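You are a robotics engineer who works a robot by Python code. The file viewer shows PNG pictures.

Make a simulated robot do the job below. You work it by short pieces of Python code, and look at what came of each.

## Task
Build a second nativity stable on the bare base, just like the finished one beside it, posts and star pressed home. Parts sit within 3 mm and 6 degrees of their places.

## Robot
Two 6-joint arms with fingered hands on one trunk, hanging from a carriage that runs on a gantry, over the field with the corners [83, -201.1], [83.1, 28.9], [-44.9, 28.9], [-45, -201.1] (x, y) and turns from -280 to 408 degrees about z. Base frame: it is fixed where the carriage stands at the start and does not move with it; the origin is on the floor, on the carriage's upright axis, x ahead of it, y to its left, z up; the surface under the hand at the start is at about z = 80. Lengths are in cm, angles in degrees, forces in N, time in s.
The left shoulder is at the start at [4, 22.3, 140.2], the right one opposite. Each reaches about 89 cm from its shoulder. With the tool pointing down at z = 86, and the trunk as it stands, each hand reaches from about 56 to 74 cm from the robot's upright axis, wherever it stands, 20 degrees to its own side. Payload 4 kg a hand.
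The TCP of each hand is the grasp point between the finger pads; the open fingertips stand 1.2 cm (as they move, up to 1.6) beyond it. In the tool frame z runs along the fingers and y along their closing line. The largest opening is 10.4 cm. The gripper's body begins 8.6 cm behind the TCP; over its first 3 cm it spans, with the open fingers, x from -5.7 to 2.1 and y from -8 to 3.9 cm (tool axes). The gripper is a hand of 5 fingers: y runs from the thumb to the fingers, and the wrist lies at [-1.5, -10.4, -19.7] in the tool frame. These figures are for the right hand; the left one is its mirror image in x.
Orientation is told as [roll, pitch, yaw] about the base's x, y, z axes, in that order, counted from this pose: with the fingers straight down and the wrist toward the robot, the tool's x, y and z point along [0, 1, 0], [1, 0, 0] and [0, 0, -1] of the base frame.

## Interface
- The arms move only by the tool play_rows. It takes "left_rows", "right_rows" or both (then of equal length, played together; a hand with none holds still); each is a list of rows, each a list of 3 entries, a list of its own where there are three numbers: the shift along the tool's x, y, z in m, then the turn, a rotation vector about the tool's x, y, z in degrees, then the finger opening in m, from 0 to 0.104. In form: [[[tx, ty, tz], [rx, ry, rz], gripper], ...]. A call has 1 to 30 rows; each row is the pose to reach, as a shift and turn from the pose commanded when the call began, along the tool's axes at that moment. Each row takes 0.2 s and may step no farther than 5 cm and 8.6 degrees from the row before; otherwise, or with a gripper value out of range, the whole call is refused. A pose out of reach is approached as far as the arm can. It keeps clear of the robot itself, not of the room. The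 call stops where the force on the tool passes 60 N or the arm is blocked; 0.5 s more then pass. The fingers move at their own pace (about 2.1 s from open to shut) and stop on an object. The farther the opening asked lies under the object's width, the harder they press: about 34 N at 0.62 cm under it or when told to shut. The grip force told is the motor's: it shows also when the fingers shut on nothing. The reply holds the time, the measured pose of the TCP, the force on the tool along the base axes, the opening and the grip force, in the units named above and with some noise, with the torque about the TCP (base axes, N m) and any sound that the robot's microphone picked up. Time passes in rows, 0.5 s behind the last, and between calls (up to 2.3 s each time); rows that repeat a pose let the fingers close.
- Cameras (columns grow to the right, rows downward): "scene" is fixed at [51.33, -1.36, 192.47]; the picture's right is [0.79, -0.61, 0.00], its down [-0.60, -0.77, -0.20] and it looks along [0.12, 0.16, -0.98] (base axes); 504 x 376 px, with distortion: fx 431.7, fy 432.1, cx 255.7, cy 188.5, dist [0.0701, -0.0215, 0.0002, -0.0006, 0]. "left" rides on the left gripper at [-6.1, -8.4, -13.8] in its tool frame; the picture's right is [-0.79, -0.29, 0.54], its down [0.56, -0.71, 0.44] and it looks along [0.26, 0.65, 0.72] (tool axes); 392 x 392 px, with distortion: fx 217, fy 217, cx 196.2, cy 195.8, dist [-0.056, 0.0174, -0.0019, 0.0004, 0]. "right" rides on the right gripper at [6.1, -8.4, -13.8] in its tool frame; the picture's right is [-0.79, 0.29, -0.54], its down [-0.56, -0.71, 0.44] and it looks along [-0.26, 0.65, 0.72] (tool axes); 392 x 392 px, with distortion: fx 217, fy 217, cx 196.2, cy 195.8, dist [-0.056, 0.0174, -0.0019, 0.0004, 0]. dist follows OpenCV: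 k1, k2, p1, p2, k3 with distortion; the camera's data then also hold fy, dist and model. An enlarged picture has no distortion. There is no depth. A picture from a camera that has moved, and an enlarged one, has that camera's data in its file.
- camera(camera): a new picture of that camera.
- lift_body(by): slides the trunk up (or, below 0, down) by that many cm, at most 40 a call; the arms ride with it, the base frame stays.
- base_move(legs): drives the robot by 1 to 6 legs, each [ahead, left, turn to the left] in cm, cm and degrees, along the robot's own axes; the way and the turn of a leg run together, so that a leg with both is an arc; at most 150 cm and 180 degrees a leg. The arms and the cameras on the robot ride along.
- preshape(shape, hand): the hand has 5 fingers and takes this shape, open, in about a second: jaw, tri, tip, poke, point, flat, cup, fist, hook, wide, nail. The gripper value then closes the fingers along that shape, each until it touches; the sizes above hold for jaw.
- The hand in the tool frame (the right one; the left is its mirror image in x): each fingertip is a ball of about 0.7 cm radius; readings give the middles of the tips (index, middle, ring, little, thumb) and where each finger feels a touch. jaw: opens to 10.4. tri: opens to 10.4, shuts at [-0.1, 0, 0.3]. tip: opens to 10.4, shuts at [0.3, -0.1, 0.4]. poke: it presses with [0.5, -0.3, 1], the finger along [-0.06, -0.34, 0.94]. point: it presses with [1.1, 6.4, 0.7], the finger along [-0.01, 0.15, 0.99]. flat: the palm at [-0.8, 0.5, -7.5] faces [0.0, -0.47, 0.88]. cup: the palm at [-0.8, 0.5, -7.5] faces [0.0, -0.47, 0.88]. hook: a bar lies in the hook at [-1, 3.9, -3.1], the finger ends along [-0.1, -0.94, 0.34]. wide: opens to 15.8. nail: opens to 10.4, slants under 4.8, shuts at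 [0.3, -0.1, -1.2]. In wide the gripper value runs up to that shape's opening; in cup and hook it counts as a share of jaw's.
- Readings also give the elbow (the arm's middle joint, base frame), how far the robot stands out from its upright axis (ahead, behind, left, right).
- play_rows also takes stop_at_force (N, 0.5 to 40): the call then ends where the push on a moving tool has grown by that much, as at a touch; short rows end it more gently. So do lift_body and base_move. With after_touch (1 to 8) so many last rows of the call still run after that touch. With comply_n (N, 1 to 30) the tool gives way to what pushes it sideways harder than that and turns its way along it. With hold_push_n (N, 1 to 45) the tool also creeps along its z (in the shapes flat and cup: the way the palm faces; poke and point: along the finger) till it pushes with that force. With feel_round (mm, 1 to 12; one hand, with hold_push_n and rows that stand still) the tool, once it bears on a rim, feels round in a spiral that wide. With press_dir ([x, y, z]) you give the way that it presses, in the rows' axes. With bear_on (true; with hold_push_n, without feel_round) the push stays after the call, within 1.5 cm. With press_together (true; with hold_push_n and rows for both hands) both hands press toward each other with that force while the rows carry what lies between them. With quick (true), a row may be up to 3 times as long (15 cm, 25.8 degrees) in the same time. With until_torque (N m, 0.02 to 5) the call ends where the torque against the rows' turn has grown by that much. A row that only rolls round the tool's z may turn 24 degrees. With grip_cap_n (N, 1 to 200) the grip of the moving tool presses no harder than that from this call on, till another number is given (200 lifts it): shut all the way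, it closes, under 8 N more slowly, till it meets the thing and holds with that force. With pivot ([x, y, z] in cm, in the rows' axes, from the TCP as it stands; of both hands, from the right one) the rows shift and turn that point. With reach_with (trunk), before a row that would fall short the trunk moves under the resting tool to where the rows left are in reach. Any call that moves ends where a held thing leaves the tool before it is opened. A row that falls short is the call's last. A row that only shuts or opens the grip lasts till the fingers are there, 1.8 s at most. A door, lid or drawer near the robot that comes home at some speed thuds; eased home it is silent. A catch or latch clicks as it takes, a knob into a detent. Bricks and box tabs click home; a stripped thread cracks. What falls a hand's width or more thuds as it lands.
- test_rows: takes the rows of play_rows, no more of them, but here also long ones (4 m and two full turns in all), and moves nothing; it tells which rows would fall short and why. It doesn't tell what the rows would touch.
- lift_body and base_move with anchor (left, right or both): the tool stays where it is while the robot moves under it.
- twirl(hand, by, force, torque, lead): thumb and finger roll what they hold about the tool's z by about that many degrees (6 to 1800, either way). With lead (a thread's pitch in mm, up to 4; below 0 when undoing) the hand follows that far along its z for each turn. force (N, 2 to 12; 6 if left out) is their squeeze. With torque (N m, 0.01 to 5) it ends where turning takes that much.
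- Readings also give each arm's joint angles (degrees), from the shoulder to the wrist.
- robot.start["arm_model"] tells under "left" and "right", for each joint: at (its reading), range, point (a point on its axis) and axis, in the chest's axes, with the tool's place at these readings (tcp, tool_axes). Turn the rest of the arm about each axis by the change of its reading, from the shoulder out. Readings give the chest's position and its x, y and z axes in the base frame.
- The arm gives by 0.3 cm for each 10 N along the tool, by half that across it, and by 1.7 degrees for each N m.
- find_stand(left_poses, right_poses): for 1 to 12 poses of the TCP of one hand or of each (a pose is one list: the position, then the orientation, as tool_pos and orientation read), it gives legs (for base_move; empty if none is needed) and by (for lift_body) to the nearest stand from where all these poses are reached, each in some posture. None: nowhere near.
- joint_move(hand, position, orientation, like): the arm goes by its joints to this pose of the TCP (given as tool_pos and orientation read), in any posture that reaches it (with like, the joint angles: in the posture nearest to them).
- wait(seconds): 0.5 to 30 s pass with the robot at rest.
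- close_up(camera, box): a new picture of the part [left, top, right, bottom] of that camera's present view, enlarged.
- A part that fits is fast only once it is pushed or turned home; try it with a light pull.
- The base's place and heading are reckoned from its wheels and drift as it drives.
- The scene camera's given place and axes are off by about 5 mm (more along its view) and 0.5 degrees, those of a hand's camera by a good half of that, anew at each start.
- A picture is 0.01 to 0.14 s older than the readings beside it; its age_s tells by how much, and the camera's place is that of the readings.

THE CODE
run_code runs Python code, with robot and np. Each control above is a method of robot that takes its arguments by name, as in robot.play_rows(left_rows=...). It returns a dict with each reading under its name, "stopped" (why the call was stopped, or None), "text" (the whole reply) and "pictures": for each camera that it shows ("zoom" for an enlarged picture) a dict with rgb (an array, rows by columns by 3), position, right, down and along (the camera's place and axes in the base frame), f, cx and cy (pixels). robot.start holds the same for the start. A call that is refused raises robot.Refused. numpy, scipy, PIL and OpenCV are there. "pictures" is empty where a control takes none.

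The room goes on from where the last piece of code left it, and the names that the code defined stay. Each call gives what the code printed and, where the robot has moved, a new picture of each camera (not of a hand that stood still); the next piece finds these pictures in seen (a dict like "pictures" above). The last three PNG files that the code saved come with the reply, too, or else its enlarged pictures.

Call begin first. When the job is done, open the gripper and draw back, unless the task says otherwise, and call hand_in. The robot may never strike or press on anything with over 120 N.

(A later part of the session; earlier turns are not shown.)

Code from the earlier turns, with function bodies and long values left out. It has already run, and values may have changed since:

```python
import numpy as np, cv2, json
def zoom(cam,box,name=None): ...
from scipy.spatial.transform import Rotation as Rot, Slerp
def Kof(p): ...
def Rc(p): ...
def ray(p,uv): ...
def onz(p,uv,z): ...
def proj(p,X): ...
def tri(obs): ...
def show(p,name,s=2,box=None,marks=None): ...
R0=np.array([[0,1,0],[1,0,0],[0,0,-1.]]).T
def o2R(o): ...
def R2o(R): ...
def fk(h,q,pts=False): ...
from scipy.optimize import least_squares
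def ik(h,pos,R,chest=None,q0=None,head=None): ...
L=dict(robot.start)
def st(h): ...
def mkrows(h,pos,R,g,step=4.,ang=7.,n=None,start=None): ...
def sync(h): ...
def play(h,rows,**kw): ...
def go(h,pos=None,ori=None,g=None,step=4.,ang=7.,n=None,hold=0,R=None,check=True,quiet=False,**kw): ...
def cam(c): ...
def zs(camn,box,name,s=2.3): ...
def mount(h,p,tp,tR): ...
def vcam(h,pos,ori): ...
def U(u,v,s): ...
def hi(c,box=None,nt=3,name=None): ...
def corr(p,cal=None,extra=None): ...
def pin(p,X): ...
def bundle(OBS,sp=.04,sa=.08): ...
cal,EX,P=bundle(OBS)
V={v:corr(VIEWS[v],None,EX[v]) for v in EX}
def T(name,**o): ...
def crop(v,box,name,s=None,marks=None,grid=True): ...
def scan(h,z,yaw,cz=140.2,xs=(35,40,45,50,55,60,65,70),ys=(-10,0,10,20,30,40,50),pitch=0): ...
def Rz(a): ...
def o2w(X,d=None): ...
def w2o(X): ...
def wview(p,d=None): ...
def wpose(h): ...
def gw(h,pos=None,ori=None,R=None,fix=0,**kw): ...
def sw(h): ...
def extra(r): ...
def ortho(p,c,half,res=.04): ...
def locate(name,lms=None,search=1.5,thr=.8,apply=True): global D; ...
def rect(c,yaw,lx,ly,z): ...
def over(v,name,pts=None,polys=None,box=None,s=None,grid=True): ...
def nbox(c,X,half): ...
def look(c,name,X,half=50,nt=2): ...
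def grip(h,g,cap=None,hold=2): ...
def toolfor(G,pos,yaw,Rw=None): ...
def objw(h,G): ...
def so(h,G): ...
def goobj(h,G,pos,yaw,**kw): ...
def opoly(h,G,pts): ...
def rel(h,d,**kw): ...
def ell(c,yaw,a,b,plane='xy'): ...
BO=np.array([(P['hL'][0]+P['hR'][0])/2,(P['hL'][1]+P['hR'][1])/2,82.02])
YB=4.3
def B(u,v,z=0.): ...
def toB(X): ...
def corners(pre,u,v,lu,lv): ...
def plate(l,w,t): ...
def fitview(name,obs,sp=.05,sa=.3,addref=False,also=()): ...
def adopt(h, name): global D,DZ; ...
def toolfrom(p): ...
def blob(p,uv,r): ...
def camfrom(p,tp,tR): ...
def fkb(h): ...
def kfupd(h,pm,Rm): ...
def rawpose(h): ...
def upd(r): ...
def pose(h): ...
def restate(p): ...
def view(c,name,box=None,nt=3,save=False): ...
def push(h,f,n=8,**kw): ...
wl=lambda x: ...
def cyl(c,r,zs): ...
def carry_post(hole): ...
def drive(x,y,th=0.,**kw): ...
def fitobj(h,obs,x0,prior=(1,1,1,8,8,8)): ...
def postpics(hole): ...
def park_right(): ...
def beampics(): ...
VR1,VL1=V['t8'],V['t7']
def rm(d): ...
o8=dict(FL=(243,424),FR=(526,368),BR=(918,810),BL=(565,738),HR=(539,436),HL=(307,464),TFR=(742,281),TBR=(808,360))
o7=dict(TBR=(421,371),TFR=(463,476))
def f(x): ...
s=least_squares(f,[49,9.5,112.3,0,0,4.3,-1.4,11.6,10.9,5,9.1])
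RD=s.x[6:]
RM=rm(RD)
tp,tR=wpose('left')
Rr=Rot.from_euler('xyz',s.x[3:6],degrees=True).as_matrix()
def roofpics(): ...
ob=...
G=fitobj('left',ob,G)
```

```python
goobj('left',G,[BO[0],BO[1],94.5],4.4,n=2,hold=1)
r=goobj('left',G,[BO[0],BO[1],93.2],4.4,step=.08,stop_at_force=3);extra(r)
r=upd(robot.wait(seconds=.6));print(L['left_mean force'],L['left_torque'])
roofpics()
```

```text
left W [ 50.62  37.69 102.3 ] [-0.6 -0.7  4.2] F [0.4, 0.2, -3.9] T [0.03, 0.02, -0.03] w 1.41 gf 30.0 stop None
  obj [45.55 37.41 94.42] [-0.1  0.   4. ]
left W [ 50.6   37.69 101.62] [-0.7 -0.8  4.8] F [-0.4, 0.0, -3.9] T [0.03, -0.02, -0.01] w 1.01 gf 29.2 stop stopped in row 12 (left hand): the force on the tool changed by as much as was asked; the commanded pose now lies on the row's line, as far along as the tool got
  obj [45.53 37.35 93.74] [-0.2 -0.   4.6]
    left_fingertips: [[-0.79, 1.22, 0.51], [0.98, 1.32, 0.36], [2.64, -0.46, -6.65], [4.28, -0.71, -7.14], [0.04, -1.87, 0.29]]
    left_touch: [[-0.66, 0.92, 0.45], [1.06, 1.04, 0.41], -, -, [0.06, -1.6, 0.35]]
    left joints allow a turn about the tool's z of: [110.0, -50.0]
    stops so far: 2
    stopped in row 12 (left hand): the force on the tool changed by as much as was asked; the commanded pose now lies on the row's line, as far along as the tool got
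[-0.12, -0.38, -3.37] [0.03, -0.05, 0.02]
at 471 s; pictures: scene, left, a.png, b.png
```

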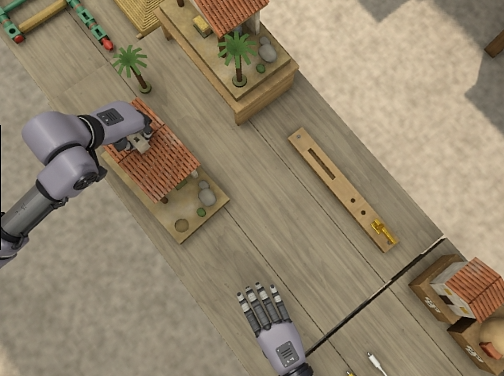

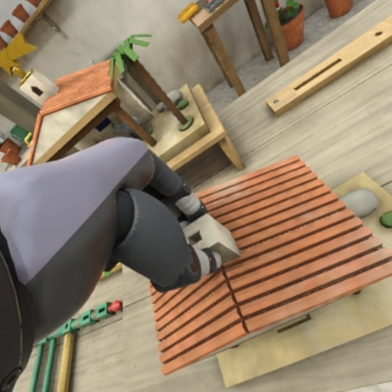

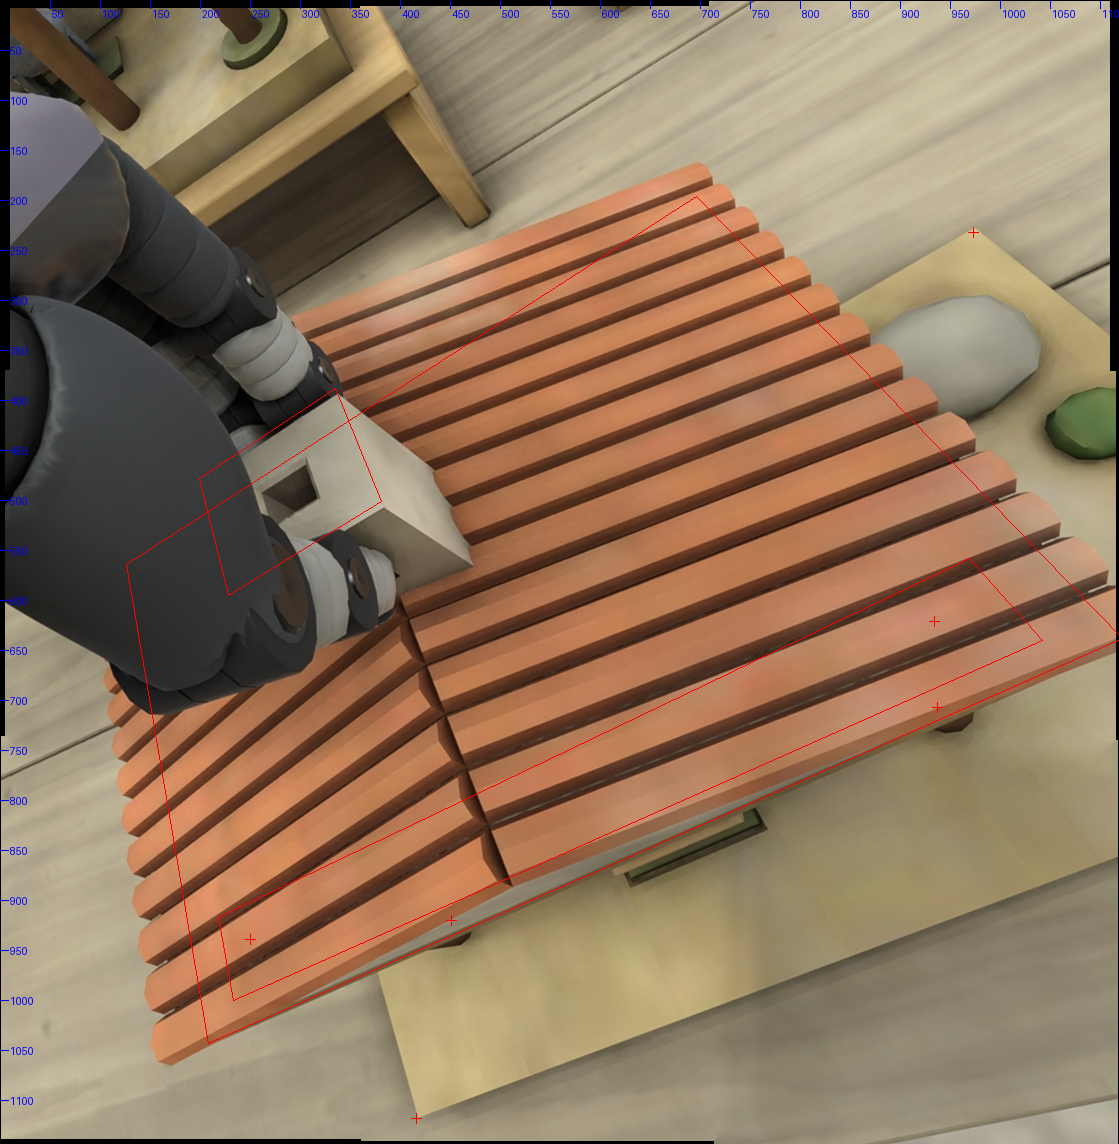

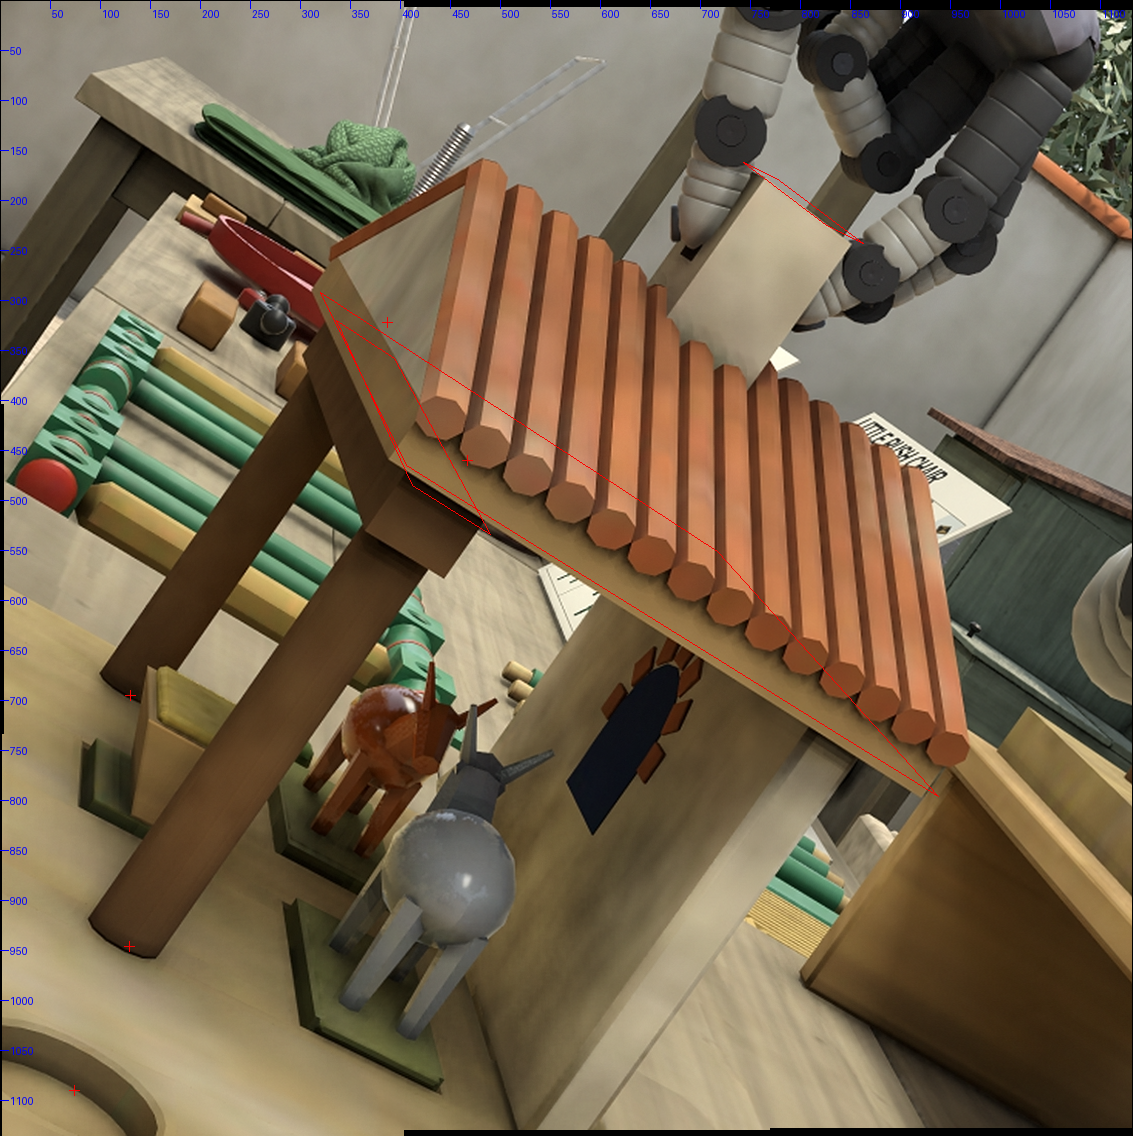

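```python
push('left',3,8,comply_n=2);so('left',G)
r=upd(robot.wait(seconds=.6));print(L['left_mean force'],L['left_torque'])
look('right','t8',[50,33,93],32,2);over('t8','b.png')
```

```text
left W [ 50.66  37.65 101.55] [-0.6 -0.9  4.8] F [-0.6, 0.8, -2.0] T [0.01, -0.14, 0.06] w 0.77 gf 30.1 stop None
    left_mean force: [-0.46, 0.54, -1.18]
    left_fingertips: [[-0.54, 1.15, 0.45], [1.01, 1.2, 0.41], [2.64, -0.46, -6.65], [4.28, -0.71, -7.14], [0.05, -1.79, 0.3]]
    left_touch: [[-0.6, 0.96, 0.52], [0.97, 1.05, 0.79], -, -, [0.12, -1.58, 0.3]]
    right_mean force: [0.08, 0.04, 0.12]
    left joints allow a turn about the tool's z of: [110.0, -50.0]
    stops so far: 2
  obj [45.61 37.32 93.66] [-0.1 -0.1  4.7]
[0.03, 0.61, -2.49] [-0.03, -0.07, 0.05]
at 473 s; pictures: scene, b.png
```

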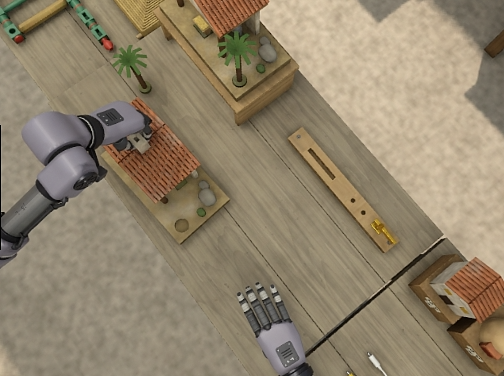

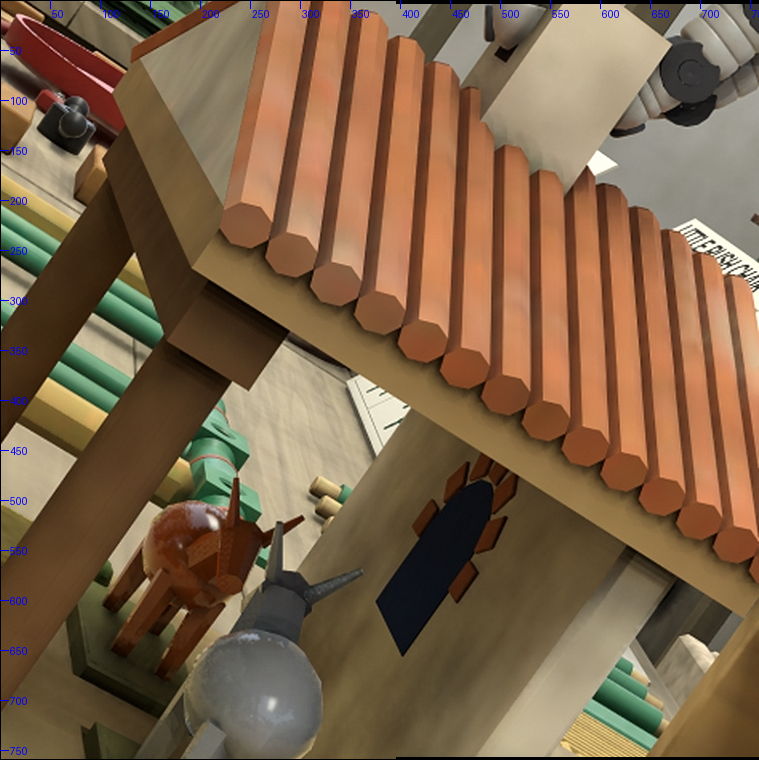

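```python
rel('left',[0,0,-.12],n=1,hold=1)
grip('left',.046,hold=2)
r=rel('left',[0,0,3],step=.4,stop_at_force=3)
if r['stopped'] is None: rel('left',[0,0,4],step=1)
view('left','t7',[130,120,392,392],3);look('right','t8',[50,33,93],50,3)
Wr=lambda ks:[B(*(np.array(RM[k])+[0,0,11.4])) for k in ks]
pl=[Wr(('FL','FR','BR','BL')),Wr(('TFL','TFR','TBR','TBL'))]
pts=[P[k] for k in('bFL','bFR','bBR','eRBF','eRBB')]
over('t7','a.png',polys=pl,pts=pts);over('t8','b.png',polys=pl,pts=pts)
```

```text
left W [ 50.72  37.62 101.64] [-0.6 -1.1  4.8] F [-0.3, -0.5, -0.3] T [-0.01, -0.11, 0.03] w 0.77 gf 29.9 stop None
left W [ 50.75  37.62 101.5 ] [-0.7 -0.9  4.8] F [0.5, -0.7, -0.7] T [-0.01, 0.04, 0.04] w 4.37 gf 0.1 stop None
    left_mean force: [0.05, -0.15, 0.33]
    left_fingertips: [[-0.84, 2.93, 0.34], [1.0, 3.04, 0.32], [2.62, -0.63, -5.61], [4.21, -0.98, -6.16], [0.01, -3.15, 0.31]]
    right_mean force: [-0.13, -0.02, -0.15]
    left joints allow a turn about the tool's z of: [110.0, -50.0]
    stops so far: 2
left W [ 50.65  37.62 104.35] [-0.6 -0.9  4.8] F [-0.6, -0.1, 0.5] T [-0.04, 0.05, -0.02] w 4.37 gf 0.1 stop None
left W [ 50.71  37.6  108.49] [-0.6 -0.8  4.8] F [-0.4, 0.1, -0.9] T [0.0, -0.04, 0.0] w 4.37 gf 0.1 stop None
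at 479 s; pictures: scene, left, a.png, b.png
```

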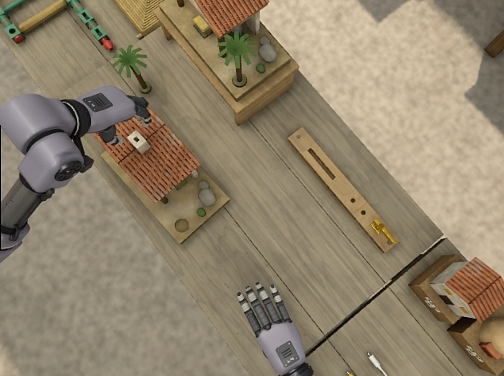

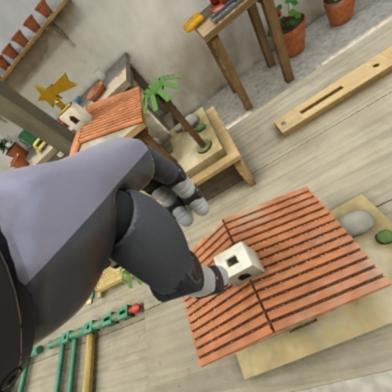

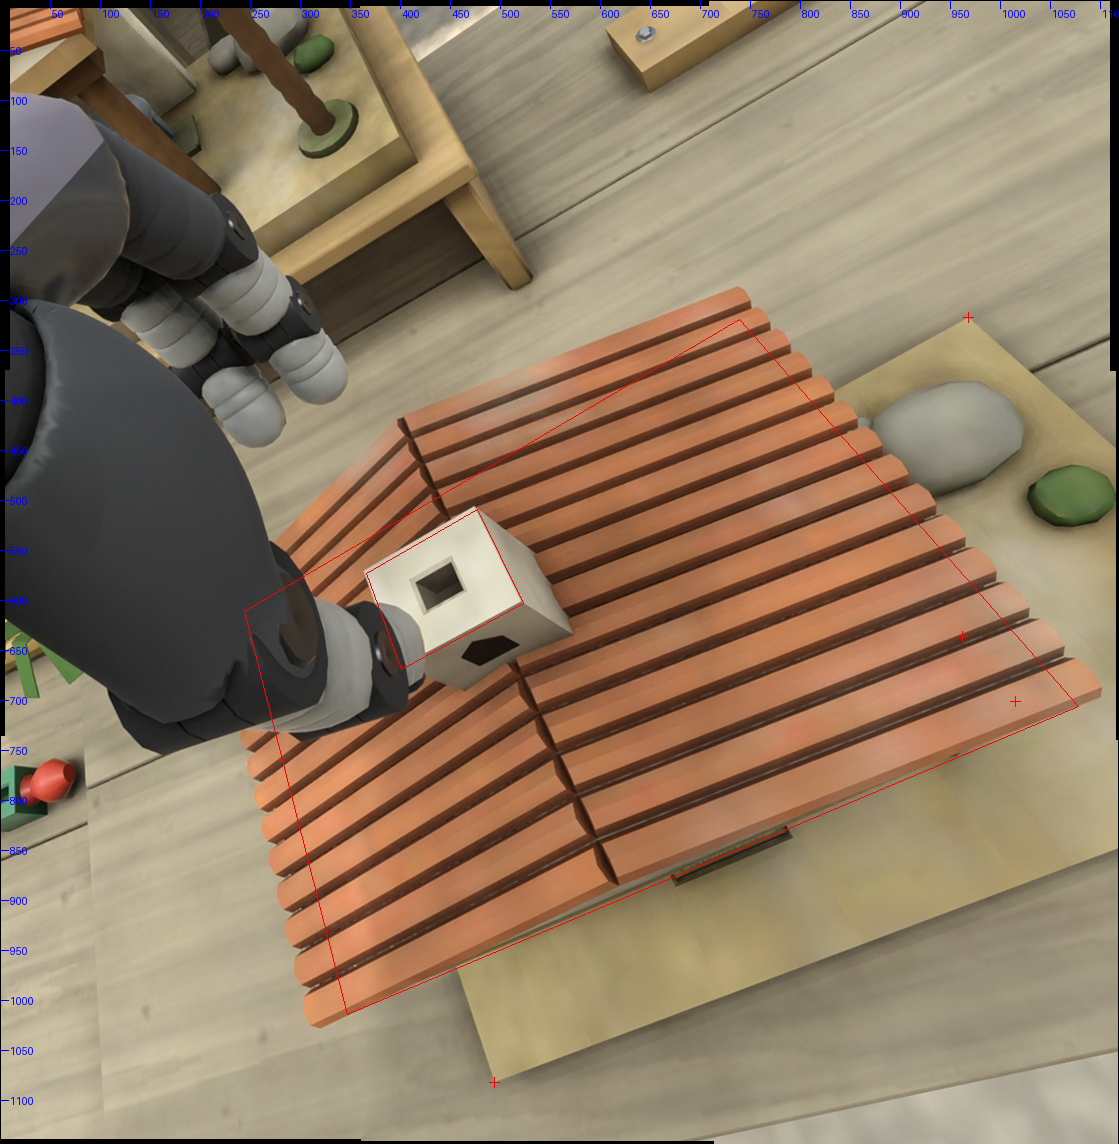

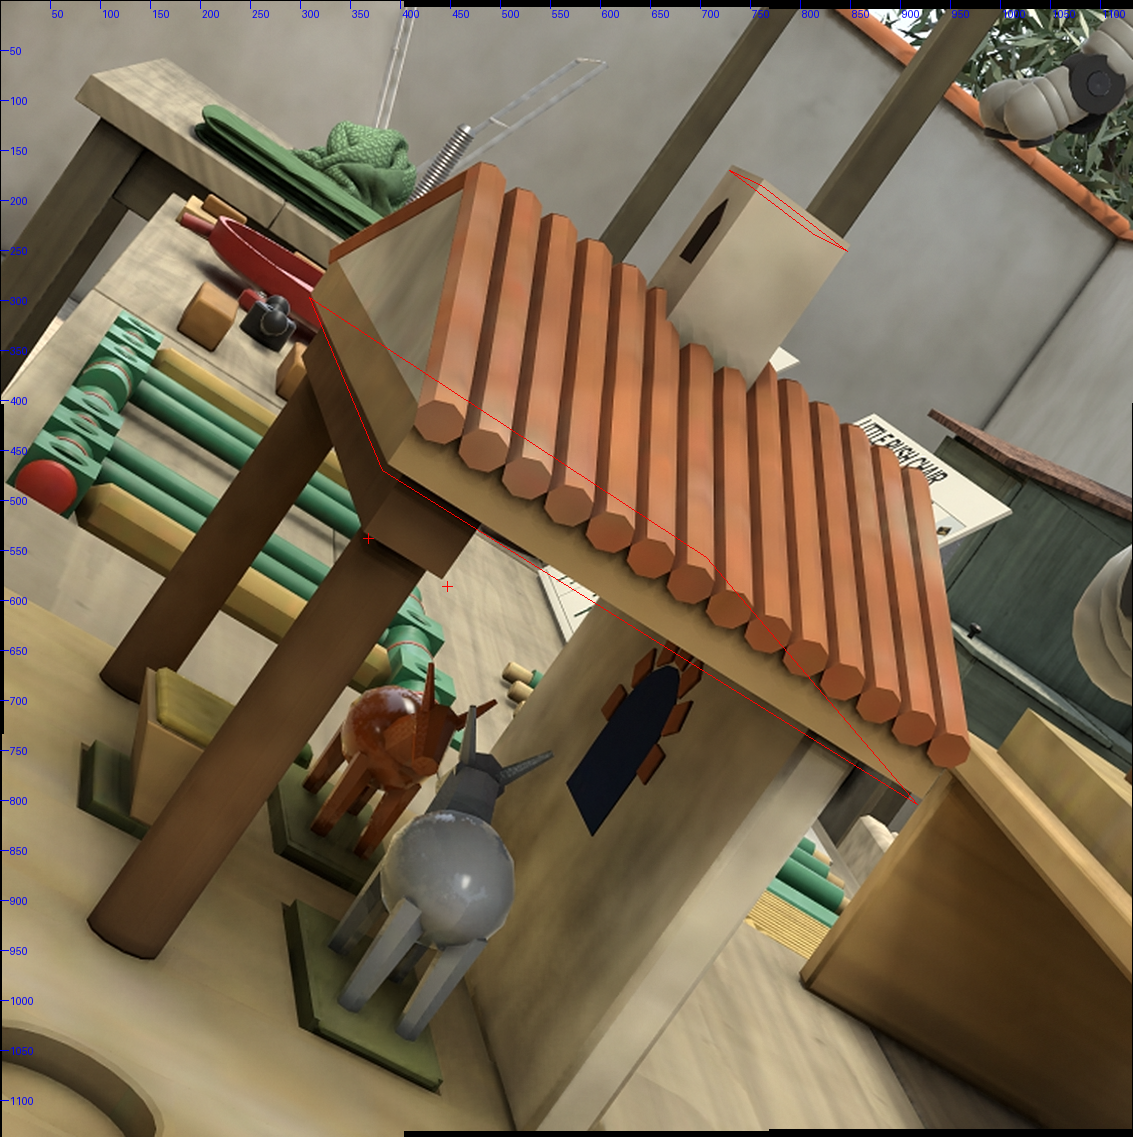

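```python
fitview('t8',dict(eRBF=(365,531),eRBB=(444,579),eLBF=(301,362),DFR=(300,1027),DBR=(441,1095),DFL=(283,903),MFR=(79,807),OFR=(273,851)),sp=.1)
fitview('t7',dict(bFL=(494,1082),bBR=(968,317),MFR=(792,837),MFL=(676,885)),sp=.08,sa=.15)
T('TFR',t7=(524,602),t8=(764,180));T('TBR',t7=(476,505),t8=(850,245));T('TBL',t7=(363,571),t8=(815,229))
zt=(P['TFR'][2]+P['TBR'][2])/2
so_=[onz(V['t7'],uv,zt) for uv in[(409,581),(453,556),(467,590),(422,614)]];print(so_,np.mean(so_,0),toB(np.mean(so_,0)))
for n,X in zip(('kBL','kBR','kFR','kFL'),so_): P[n]=X
P['sock']=np.mean(so_,0)
gw('left',[52,37,112],[0,0,0],g=.03)
gw('right',[52,-12,108],[0,-10,30]);park_right()
drive(20,-20);drive(29,-40)
gw('left',[80,-8,100],[0,0,0])
gw('left',[78,-7,92],[0,-15,0],hold=1)
look('left','s1',[84.1,-11.5,84],40,2);over('s1','a.png')
gw('left',[84,-10,93],[0,0,0],hold=1)
look('left','s2',[84.1,-11.5,84],45,2);over('s2','b.png')
```

```text
fitview t8 [ 0.12 -0.03 -0.1  -0.01 -0.01  0.2 ] rms 1.9
fitview t7 [-0.02  0.01 -0.01 -0.03  0.02  0.01] rms 1.0
TFR [ 49.22  35.94 102.67] [0.07, 0.07]
TBR [ 51.83  36.16 102.68] [0.03, 0.03]
TBL [ 51.61  39.63 102.65] [0.06, 0.06]
[array([ 50.76,  38.49, 102.67]), array([ 50.86,  37.18, 102.67]), array([ 49.95,  37.14, 102.67]), array([ 49.87,  38.43, 102.67])] [ 50.36  37.81 102.67] [ 4.87  0.02 20.65]
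left W [ 51.78  37.11 112.22] [-0.  -0.1 -0. ] F [-0.7, -0.5, -0.5] T [0.04, 0.0, -0.03] w 3.19 gf 0.0 stop None
right W [ 52.03 -12.03 108.1 ] [ -0.1 -10.5  29.9] F [-0.3, -0.7, 0.1] T [0.0, -0.02, 0.02] w 10.38 gf 0.1 stop None
right W [ 47.8  -16.6  112.03] [0.  0.3 8.1] F [0.2, 0.0, -0.4] T [0.03, -0.03, -0.01] w 10.38 gf 0.1 stop None
[56.1, 9.4, 34.7, 31.7]
drive [20.11, -19.22, 0.2] [19.89, -19.39, 147.11] [1.0, 0.0038, 0.0001] None
drive [29.14, -40.22, 0.3] [28.88, -39.96, 147.04] [1.0, 0.0053, 0.0] None
left W [ 80.12  -8.01 100.06] [-0.   0.   0.1] F [0.9, -0.8, 0.3] T [0.0, -0.01, 0.01] w 2.79 gf 0.0 stop None
left W [77.99 -6.89 92.21] [  0.1 -15.3  -0.1] F [0.3, -0.9, -0.9] T [-0.01, 0.02, 0.0] w 2.79 gf 0.1 stop None
left W [ 83.94 -10.03  92.93] [-0.1  0.1 -0.1] F [0.4, -0.6, 0.0] T [-0.02, 0.04, -0.02] w 2.79 gf 0.0 stop None
at 492 s; pictures: scene, right, left, a.png, b.png
```

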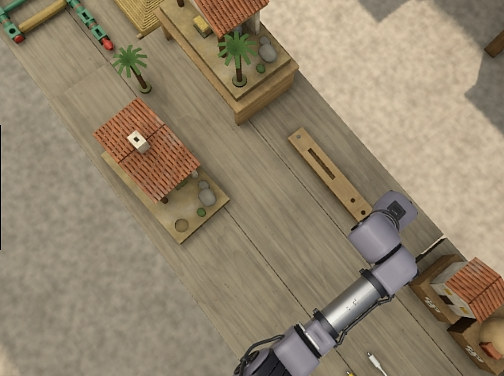

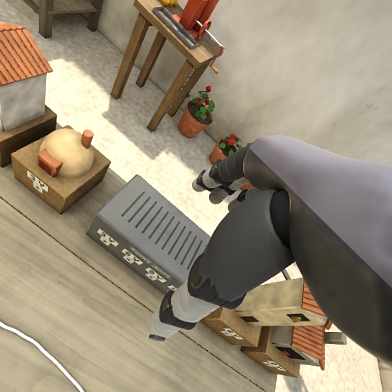

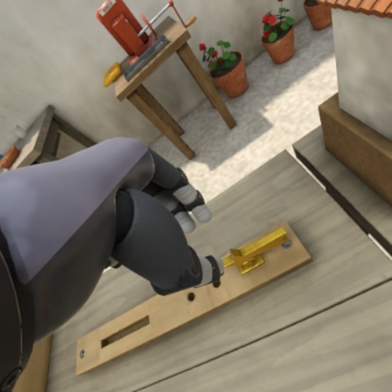

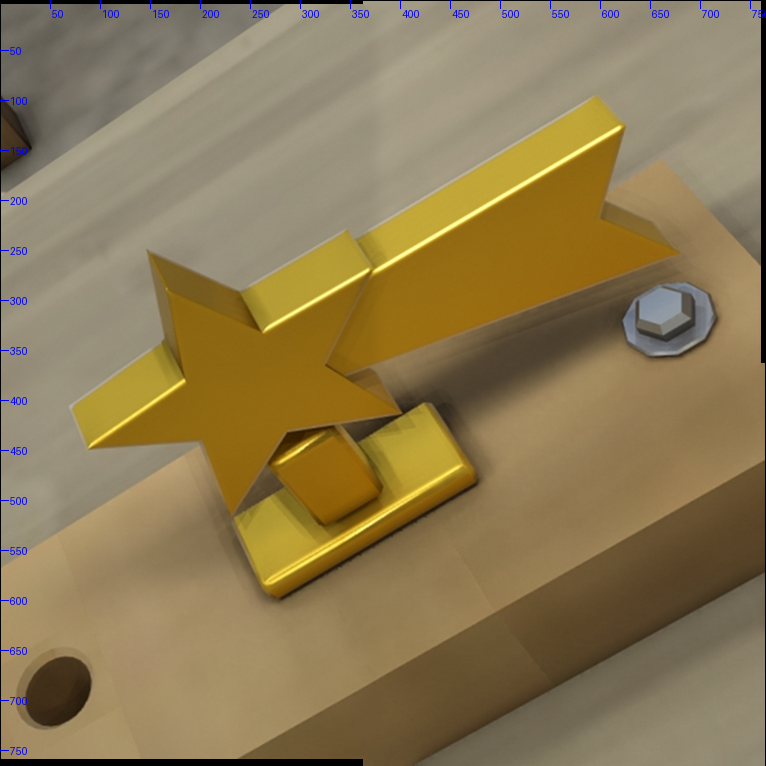

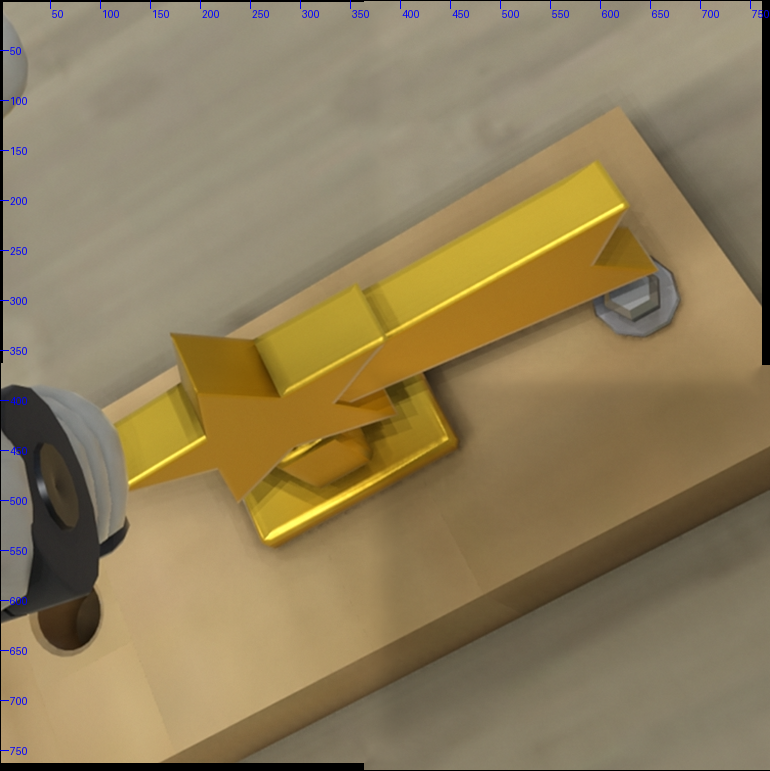

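```python
SP=dict(topF=((167,289),(197,393)),topB=((148,250),(171,333)),rF=((373,267),(387,337)),rB=((347,230),(357,285)),lF=((88,449),(128,491)),llF=((232,517),(238,502)),lrF=((402,413),(396,413)),
 inL=((185,380),(207,436)),inR=((263,333),(284,395)),tailT=((626,125),(628,207)),tailB=((680,253),(658,270)),tailTb=((598,96),(598,161)),plFL=((275,599),(271,548)),plFR=((478,481),(459,444)),notch=((600,218),(592,265)))
for k,(a1,a2) in SP.items(): T('st_'+k,s1=a1,s2=a2)
```

```text
st_topF [ 83.75 -10.16  87.52] [0.01, 0.01]
st_topB [ 84.61 -10.16  87.45] [0.02, 0.02]
st_rF [ 83.81 -12.25  85.95] [0.02, 0.02]
st_rB [ 84.57 -12.23  85.97] [0.02, 0.02]
st_lF [83.82 -8.15 85.85] [0.09, 0.09]
st_llF [83.83 -8.85 83.42] [0.02, 0.02]
st_lrF [ 83.82 -11.44  83.45] [0.03, 0.03]
st_inL [83.84 -9.59 85.99] [0.01, 0.01]
st_inR [ 83.81 -10.73  85.98] [0.0, 0.0]
st_tailT [ 83.81 -15.55  85.72] [0.03, 0.03]
st_tailB [ 83.83 -15.36  83.3 ] [0.02, 0.02]
st_tailTb [ 84.52 -15.55  85.66] [0.02, 0.02]
st_plFL [83.56 -8.58 81.89] [0.03, 0.03]
st_plFR [ 83.59 -11.7   81.81] [0.02, 0.02]
st_notch [ 83.83 -14.76  84.58] [0.03, 0.03]
at 492 s; pictures: none, as the robot has not moved
```

```python
gw('left',[84.32,-10.42,89.5],[0,0,0],step=1.5,fix=1)
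r=gw('left',[84.32,-10.42,85.72],[0,0,0],step=.4,stop_at_force=3,fix=1)
grip('left',0.0,15)
tp0,tR0=wpose('left')
r=rel('left',[0,0,3.0],step=.25,stop_at_force=12,hold=2);extra(r)
look('left','s3',[84.1,-11.5,86.5],45,2);over('s3','a.png')
```

```text
left W [ 84.46 -10.42  89.62] [-0.1 -0.  -0.1] F [-0.1, 0.3, 0.8] T [0.0, 0.0, -0.02] w 2.79 gf 0.0 stop None
left W [ 84.26 -10.49  85.74] [ 0.1 -0.1 -0.2] F [0.0, -0.7, 0.2] T [0.0, -0.03, -0.01] w 2.79 gf 0.0 stop None
left W [ 84.23 -10.52  85.71] [ 0.  -0.  -0.2] F [0.8, -1.0, 0.6] T [-0.01, -0.02, -0.03] w 0.19 gf 15.1 stop None
    left_mean force: [0.05, -0.13, 0.11]
    left_fingertips: [[-0.62, 0.83, 0.44], [0.99, 0.83, 0.44], [2.6, -0.68, -5.98], [4.24, -0.98, -6.68], [-0.04, -1.0, 0.28]]
    left_touch: [[-0.6, 0.43, 0.4], [0.93, 0.32, 0.31], -, -, [0.04, -0.48, 0.35]]
    right_mean force: [0.01, 0.15, 0.07]
    left joints allow a turn about the tool's z of: [60.0, -90.0]
    stops so far: 2
left W [ 84.21 -10.4   88.58] [ 0.1 -0.1 -0.2] F [-1.1, -0.7, -0.4] T [-0.02, 0.01, 0.03] w 0.18 gf 15.0 stop None
    left_mean force: [0.03, -0.16, 0.32]
    left_fingertips: [[-0.62, 0.83, 0.44], [0.93, 0.83, 0.3], [2.68, -0.43, -6.6], [4.23, -0.75, -6.96], [-0.04, -1.0, 0.28]]
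    left_touch: [[-0.55, 0.48, 0.38], [1.01, 0.33, 0.32], -, -, [0.03, -0.51, 0.21]]
    right_mean force: [-0.01, -0.63, 0.05]
    left joints allow a turn about the tool's z of: [70.0, -100.0]
    stops so far: 2
at 502 s; pictures: scene, left, a.png
```

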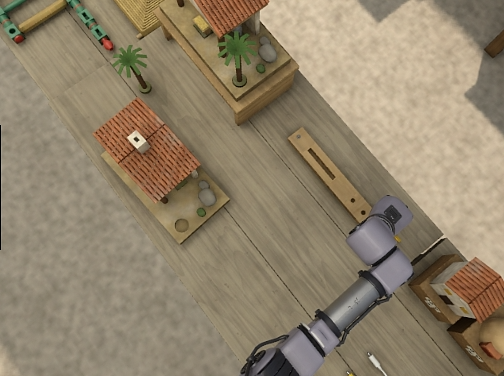

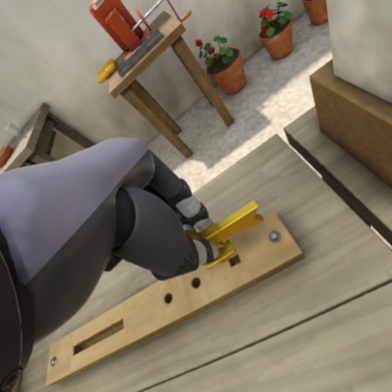

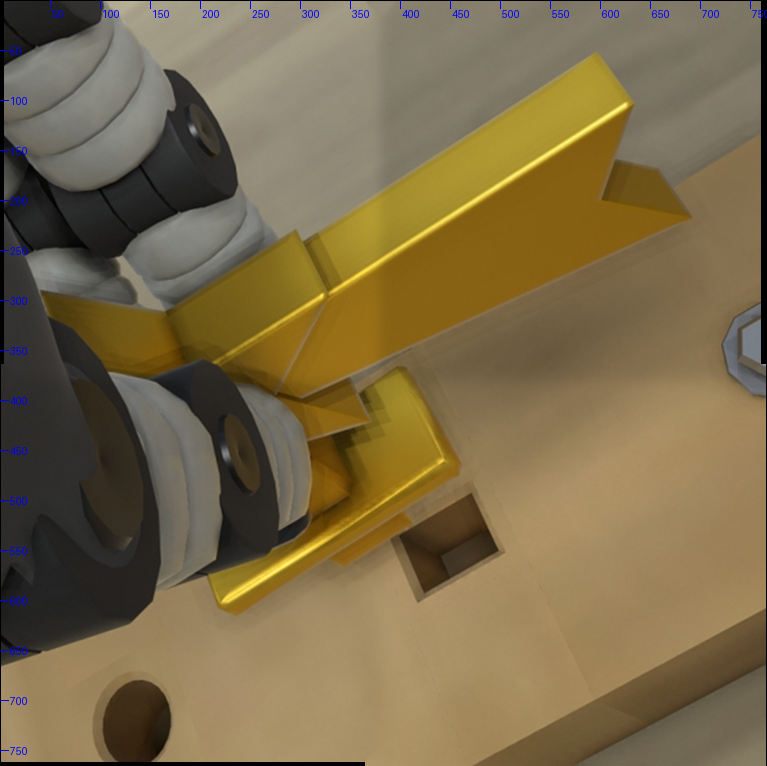

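```python
gw('left',[83,-9,100],[0,0,0],step=1.5)
gw('left',[78,-9,112],[0,0,2],step=2)
drive(20,-15);drive(2,8)
sk=P['sock']
gw('left',[sk[0]+.05,sk[1]-.3,112],[0,0,4.3],step=2,fix=1)
gw('right',[53,-8,106],[0,-40,80],hold=1)
gw('left',[sk[0]+.05,sk[1]-.3,108.8],[0,0,4.3],step=.6,stop_at_force=3,hold=1,fix=1)
look('left','t7',sk+[0,-1.3,2.2],45,2);look('right','t8',sk+[0,0,2],25,2)
pl=[[P[k] for k in('kBL','kBR','kFR','kFL')]];pts=[P[k] for k in('TFR','TBR','TBL')]
over('t7','a.png',polys=pl,pts=pts);over('t8','b.png',polys=pl,pts=pts)
```

```text
left W [ 83.12  -9.02 100.02] [-0.2  0.2  0.3] F [0.7, -0.5, -0.7] T [0.01, -0.01, 0.02] w 0.11 gf 14.7 stop None
left W [ 78.11  -9.07 112.03] [0.3 0.1 1.9] F [0.3, 0.1, -0.1] T [0.05, 0.0, -0.01] w 0.12 gf 15.4 stop None
drive [20.28, -14.92, 0.6] [19.89, -15.2, 147.2] [1.0, 0.0099, 0.0] None
drive [1.7, 7.54, 0.6] [1.82, 7.66, 147.18] [0.9999, 0.013, 0.0002] None
left W [ 50.29  37.52 111.98] [0.2 0.  4.3] F [0.0, 0.6, 0.4] T [0.0, 0.01, 0.0] w 0.21 gf 14.9 stop None
right W [ 52.91  -8.22 106.11] [  0.  -39.9  80. ] F [0.2, 0.0, 0.1] T [-0.01, 0.02, 0.02] w 10.38 gf 0.1 stop None
left W [ 50.39  37.52 108.82] [-0.5 -0.1  4.2] F [0.3, 0.1, -1.3] T [0.01, -0.03, -0.02] w 0.21 gf 14.8 stop None
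at 517 s; pictures: scene, right, left, a.png, b.png
```

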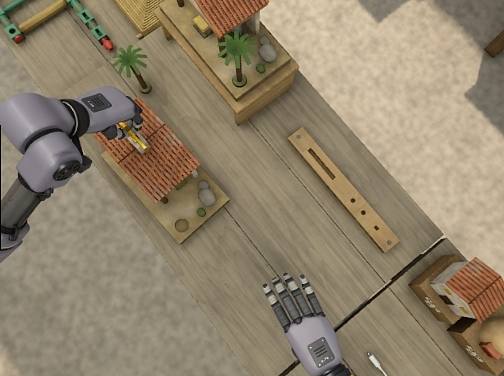

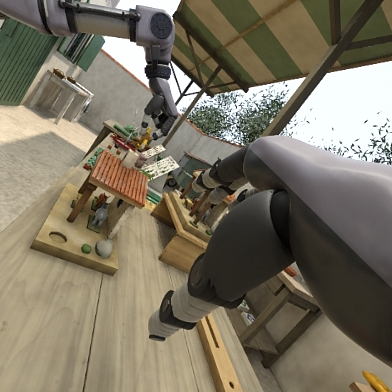

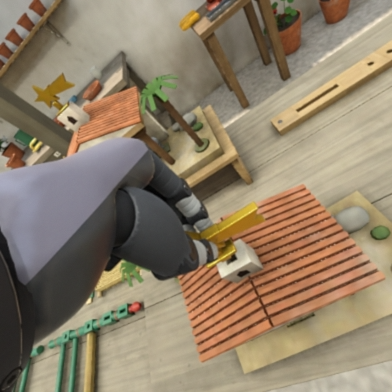

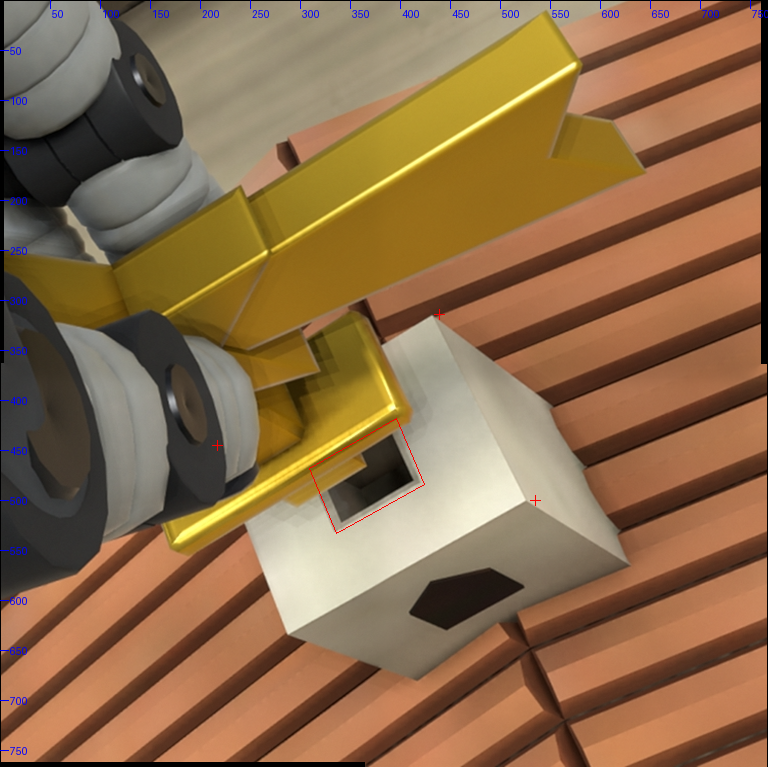

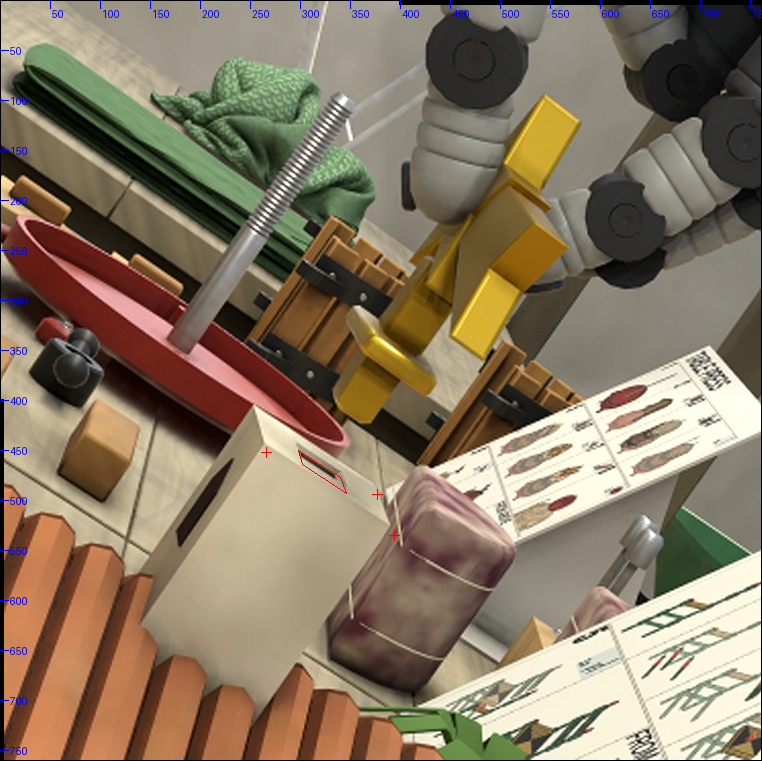

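```python
for n,(u,v) in dict(TFR=(-1.3,-1.7),TBR=(1.3,-1.7),TFL=(-1.3,1.7),TBL=(1.3,1.7)).items(): P[n]=sk+Rz(YB)@np.array([u,v,0])
fitview('t8',dict(TFR=(264,444),TBR=(392,527),TFL=(254,403)))
fitview('t7',dict(TFR=(526,500),TBR=(433,315),TFL=(288,634),kFL=(337,532),kFR=(423,484)),sp=.1,sa=.1,also=['t8']);adopt('left','t7')
SM=dict(topF=(-.4,0,5.62),topB=(.4,0,5.62),rF=(-.39,-2.09,4.08),rB=(.39,-2.09,4.08),lrF=(-.39,-1.28,1.58),tailT=(-.36,-5.39,3.83),tailTb=(.36,-5.39,3.83),tailB=(-.36,-5.2,1.43),tailBb=(.36,-5.2,1.43),notch=(-.36,-4.6,2.71),plFL=(-.62,1.56,0),plFR=(-.62,-1.56,0))
ob=[('t7',SM[k],uv) for k,uv in dict(rF=(271,251),rB=(242,185),tailT=(582,64),tailTb=(546,11),tailB=(646,172),notch=(549,158),lrF=(320,371),plFL=(186,555),plFR=(411,419)).items()]
ob+=[('t8',SM[k],uv) for k,uv in dict(topF=(546,95),topB=(580,123),tailTb=(567,247),tailB=(451,335),tailBb=(486,361)).items()]
G=fitobj('left',ob,(np.array([.3,0,3.8]),R0.T));print(sk)
p,R=objw('left',G)
X,e=tri([(V['t7'],(367,466)),(V['t8'],(335,402))]);print('pin tip corner',(X-p)@R,e)
goobj('left',G,[sk[0],sk[1],sk[2]+1.9],YB,step=.4,ang=1.5,hold=1,fix=1)
goobj('left',G,[sk[0],sk[1],sk[2]+1.45],YB,step=.2,hold=1,stop_at_force=3)
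def starpics():
    look('left','t7',sk+[0,0,.5],24,1);look('right','t8',sk+[0,0,.8],12,1)
    pl=[[P[k] for k in('TBL','TBR','TFR','TFL')],opoly('left',G,rect([0,0],0,.7,1.1,-1.2))]
    over('t7','a.png',polys=pl,s=2);over('t8','b.png',polys=pl,s=2)
starpics()
```

```text
fitview t8 [ 0.    0.   -0.   -0.11  0.01 -0.06] rms 0.9
fitview t7 [-0.04 -0.01 -0.02 -0.01  0.02  0.02] rms 2.0
adopt [-0.05 -0.02 -0.02]
fit res(cm) [ 0.    0.01  0.    0.03 -0.02  0.03 -0.03 -0.    0.    0.03  0.01  0.02
  0.01  0.01  0.02 -0.02  0.03 -0.02  0.03 -0.03  0.07 -0.02  0.07  0.01
 -0.02  0.02  0.    0.01] sd [0.02 0.03 0.02 0.27 0.36 0.27]
in tool [ 0.42 -0.06  3.86] world [ 50.25  37.88 104.95] [-0.62  1.    4.93]
[ 50.36  37.81 102.67]
pin tip corner [-0.36 -0.49 -1.13] [0.03, 0.03]
left W [ 50.41  37.38 108.57] [-0.2 -1.1  3.7] F [-0.5, -0.9, 0.5] T [0.0, 0.0, -0.03] w 0.21 gf 15.3 stop None
  obj [ 50.39  37.78 104.7 ] [-0.4  0.   4.4]
left W [ 50.41  37.35 107.91] [ 0.1 -1.4  3.7] F [-0.1, 0.4, 0.0] T [0.01, -0.03, 0.0] w 0.21 gf 15.0 stop None
  obj [ 50.41  37.78 104.05] [-0.  -0.3  4.4]
at 520 s; pictures: scene, left, a.png, b.png
```

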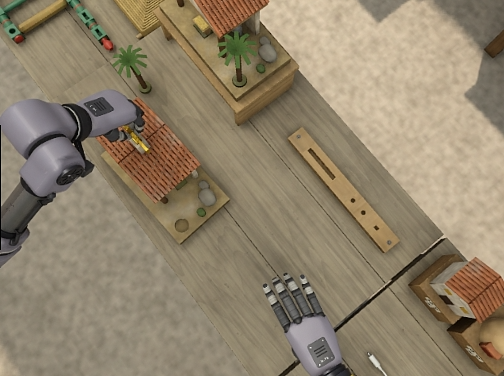

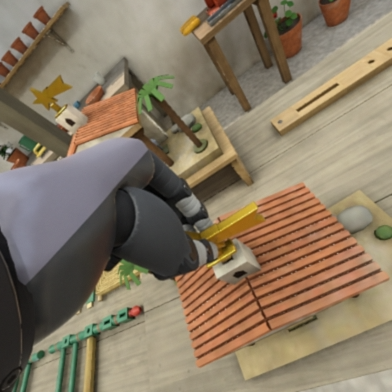

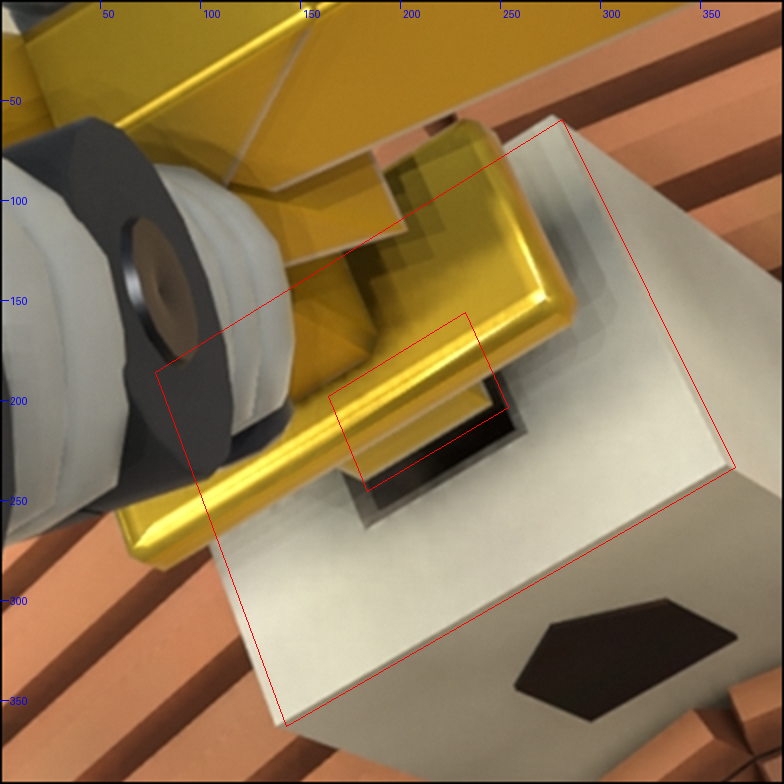

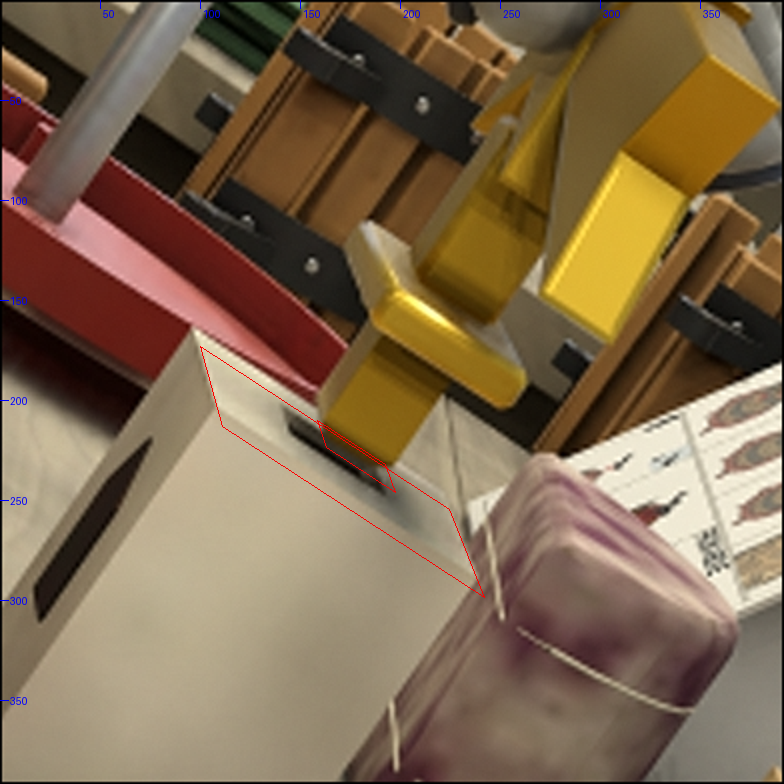

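```python
rel('left',[-.09,.03,0],n=1,hold=1);so('left',G)
r=rel('left',[0,0,-1.6],step=.1,stop_at_force=4);so('left',G);extra(r)
starpics()
```

```text
left W [ 50.25  37.39 107.95] [ 0.1 -1.4  3.7] F [0.1, -0.7, -0.4] T [0.01, 0.0, 0.0] w 0.21 gf 15.1 stop None
  obj [ 50.25  37.81 104.09] [-0.1 -0.3  4.5]
left W [ 50.24  37.4  107.45] [ 0.1 -1.2  3.7] F [-0.2, -0.2, 1.1] T [-0.05, -0.02, -0.03] w 0.3 gf 15.6 stop stopped in row 8 (left hand): the force on the tool changed by as much as was asked; the commanded pose now lies on the row's line, as far along as the tool got
  obj [ 50.22  37.82 103.59] [-0.1 -0.1  4.5]
    left_fingertips: [[-0.6, 0.78, 0.46], [1.03, 0.82, 0.28], [2.68, -0.43, -6.6], [4.23, -0.75, -6.96], [-0.01, -1.0, 0.25]]
    left_touch: [[-0.61, 0.34, 0.32], [1.07, 0.37, 0.35], -, -, [-0.04, -0.53, 0.29]]
    left joints allow a turn about the tool's z of: [100.0, -40.0]
    stops so far: 2
    stopped in row 8 (left hand): the force on the tool changed by as much as was asked; the commanded pose now lies on the row's line, as far along as the tool got
at 522 s; pictures: scene, left, a.png, b.png
```

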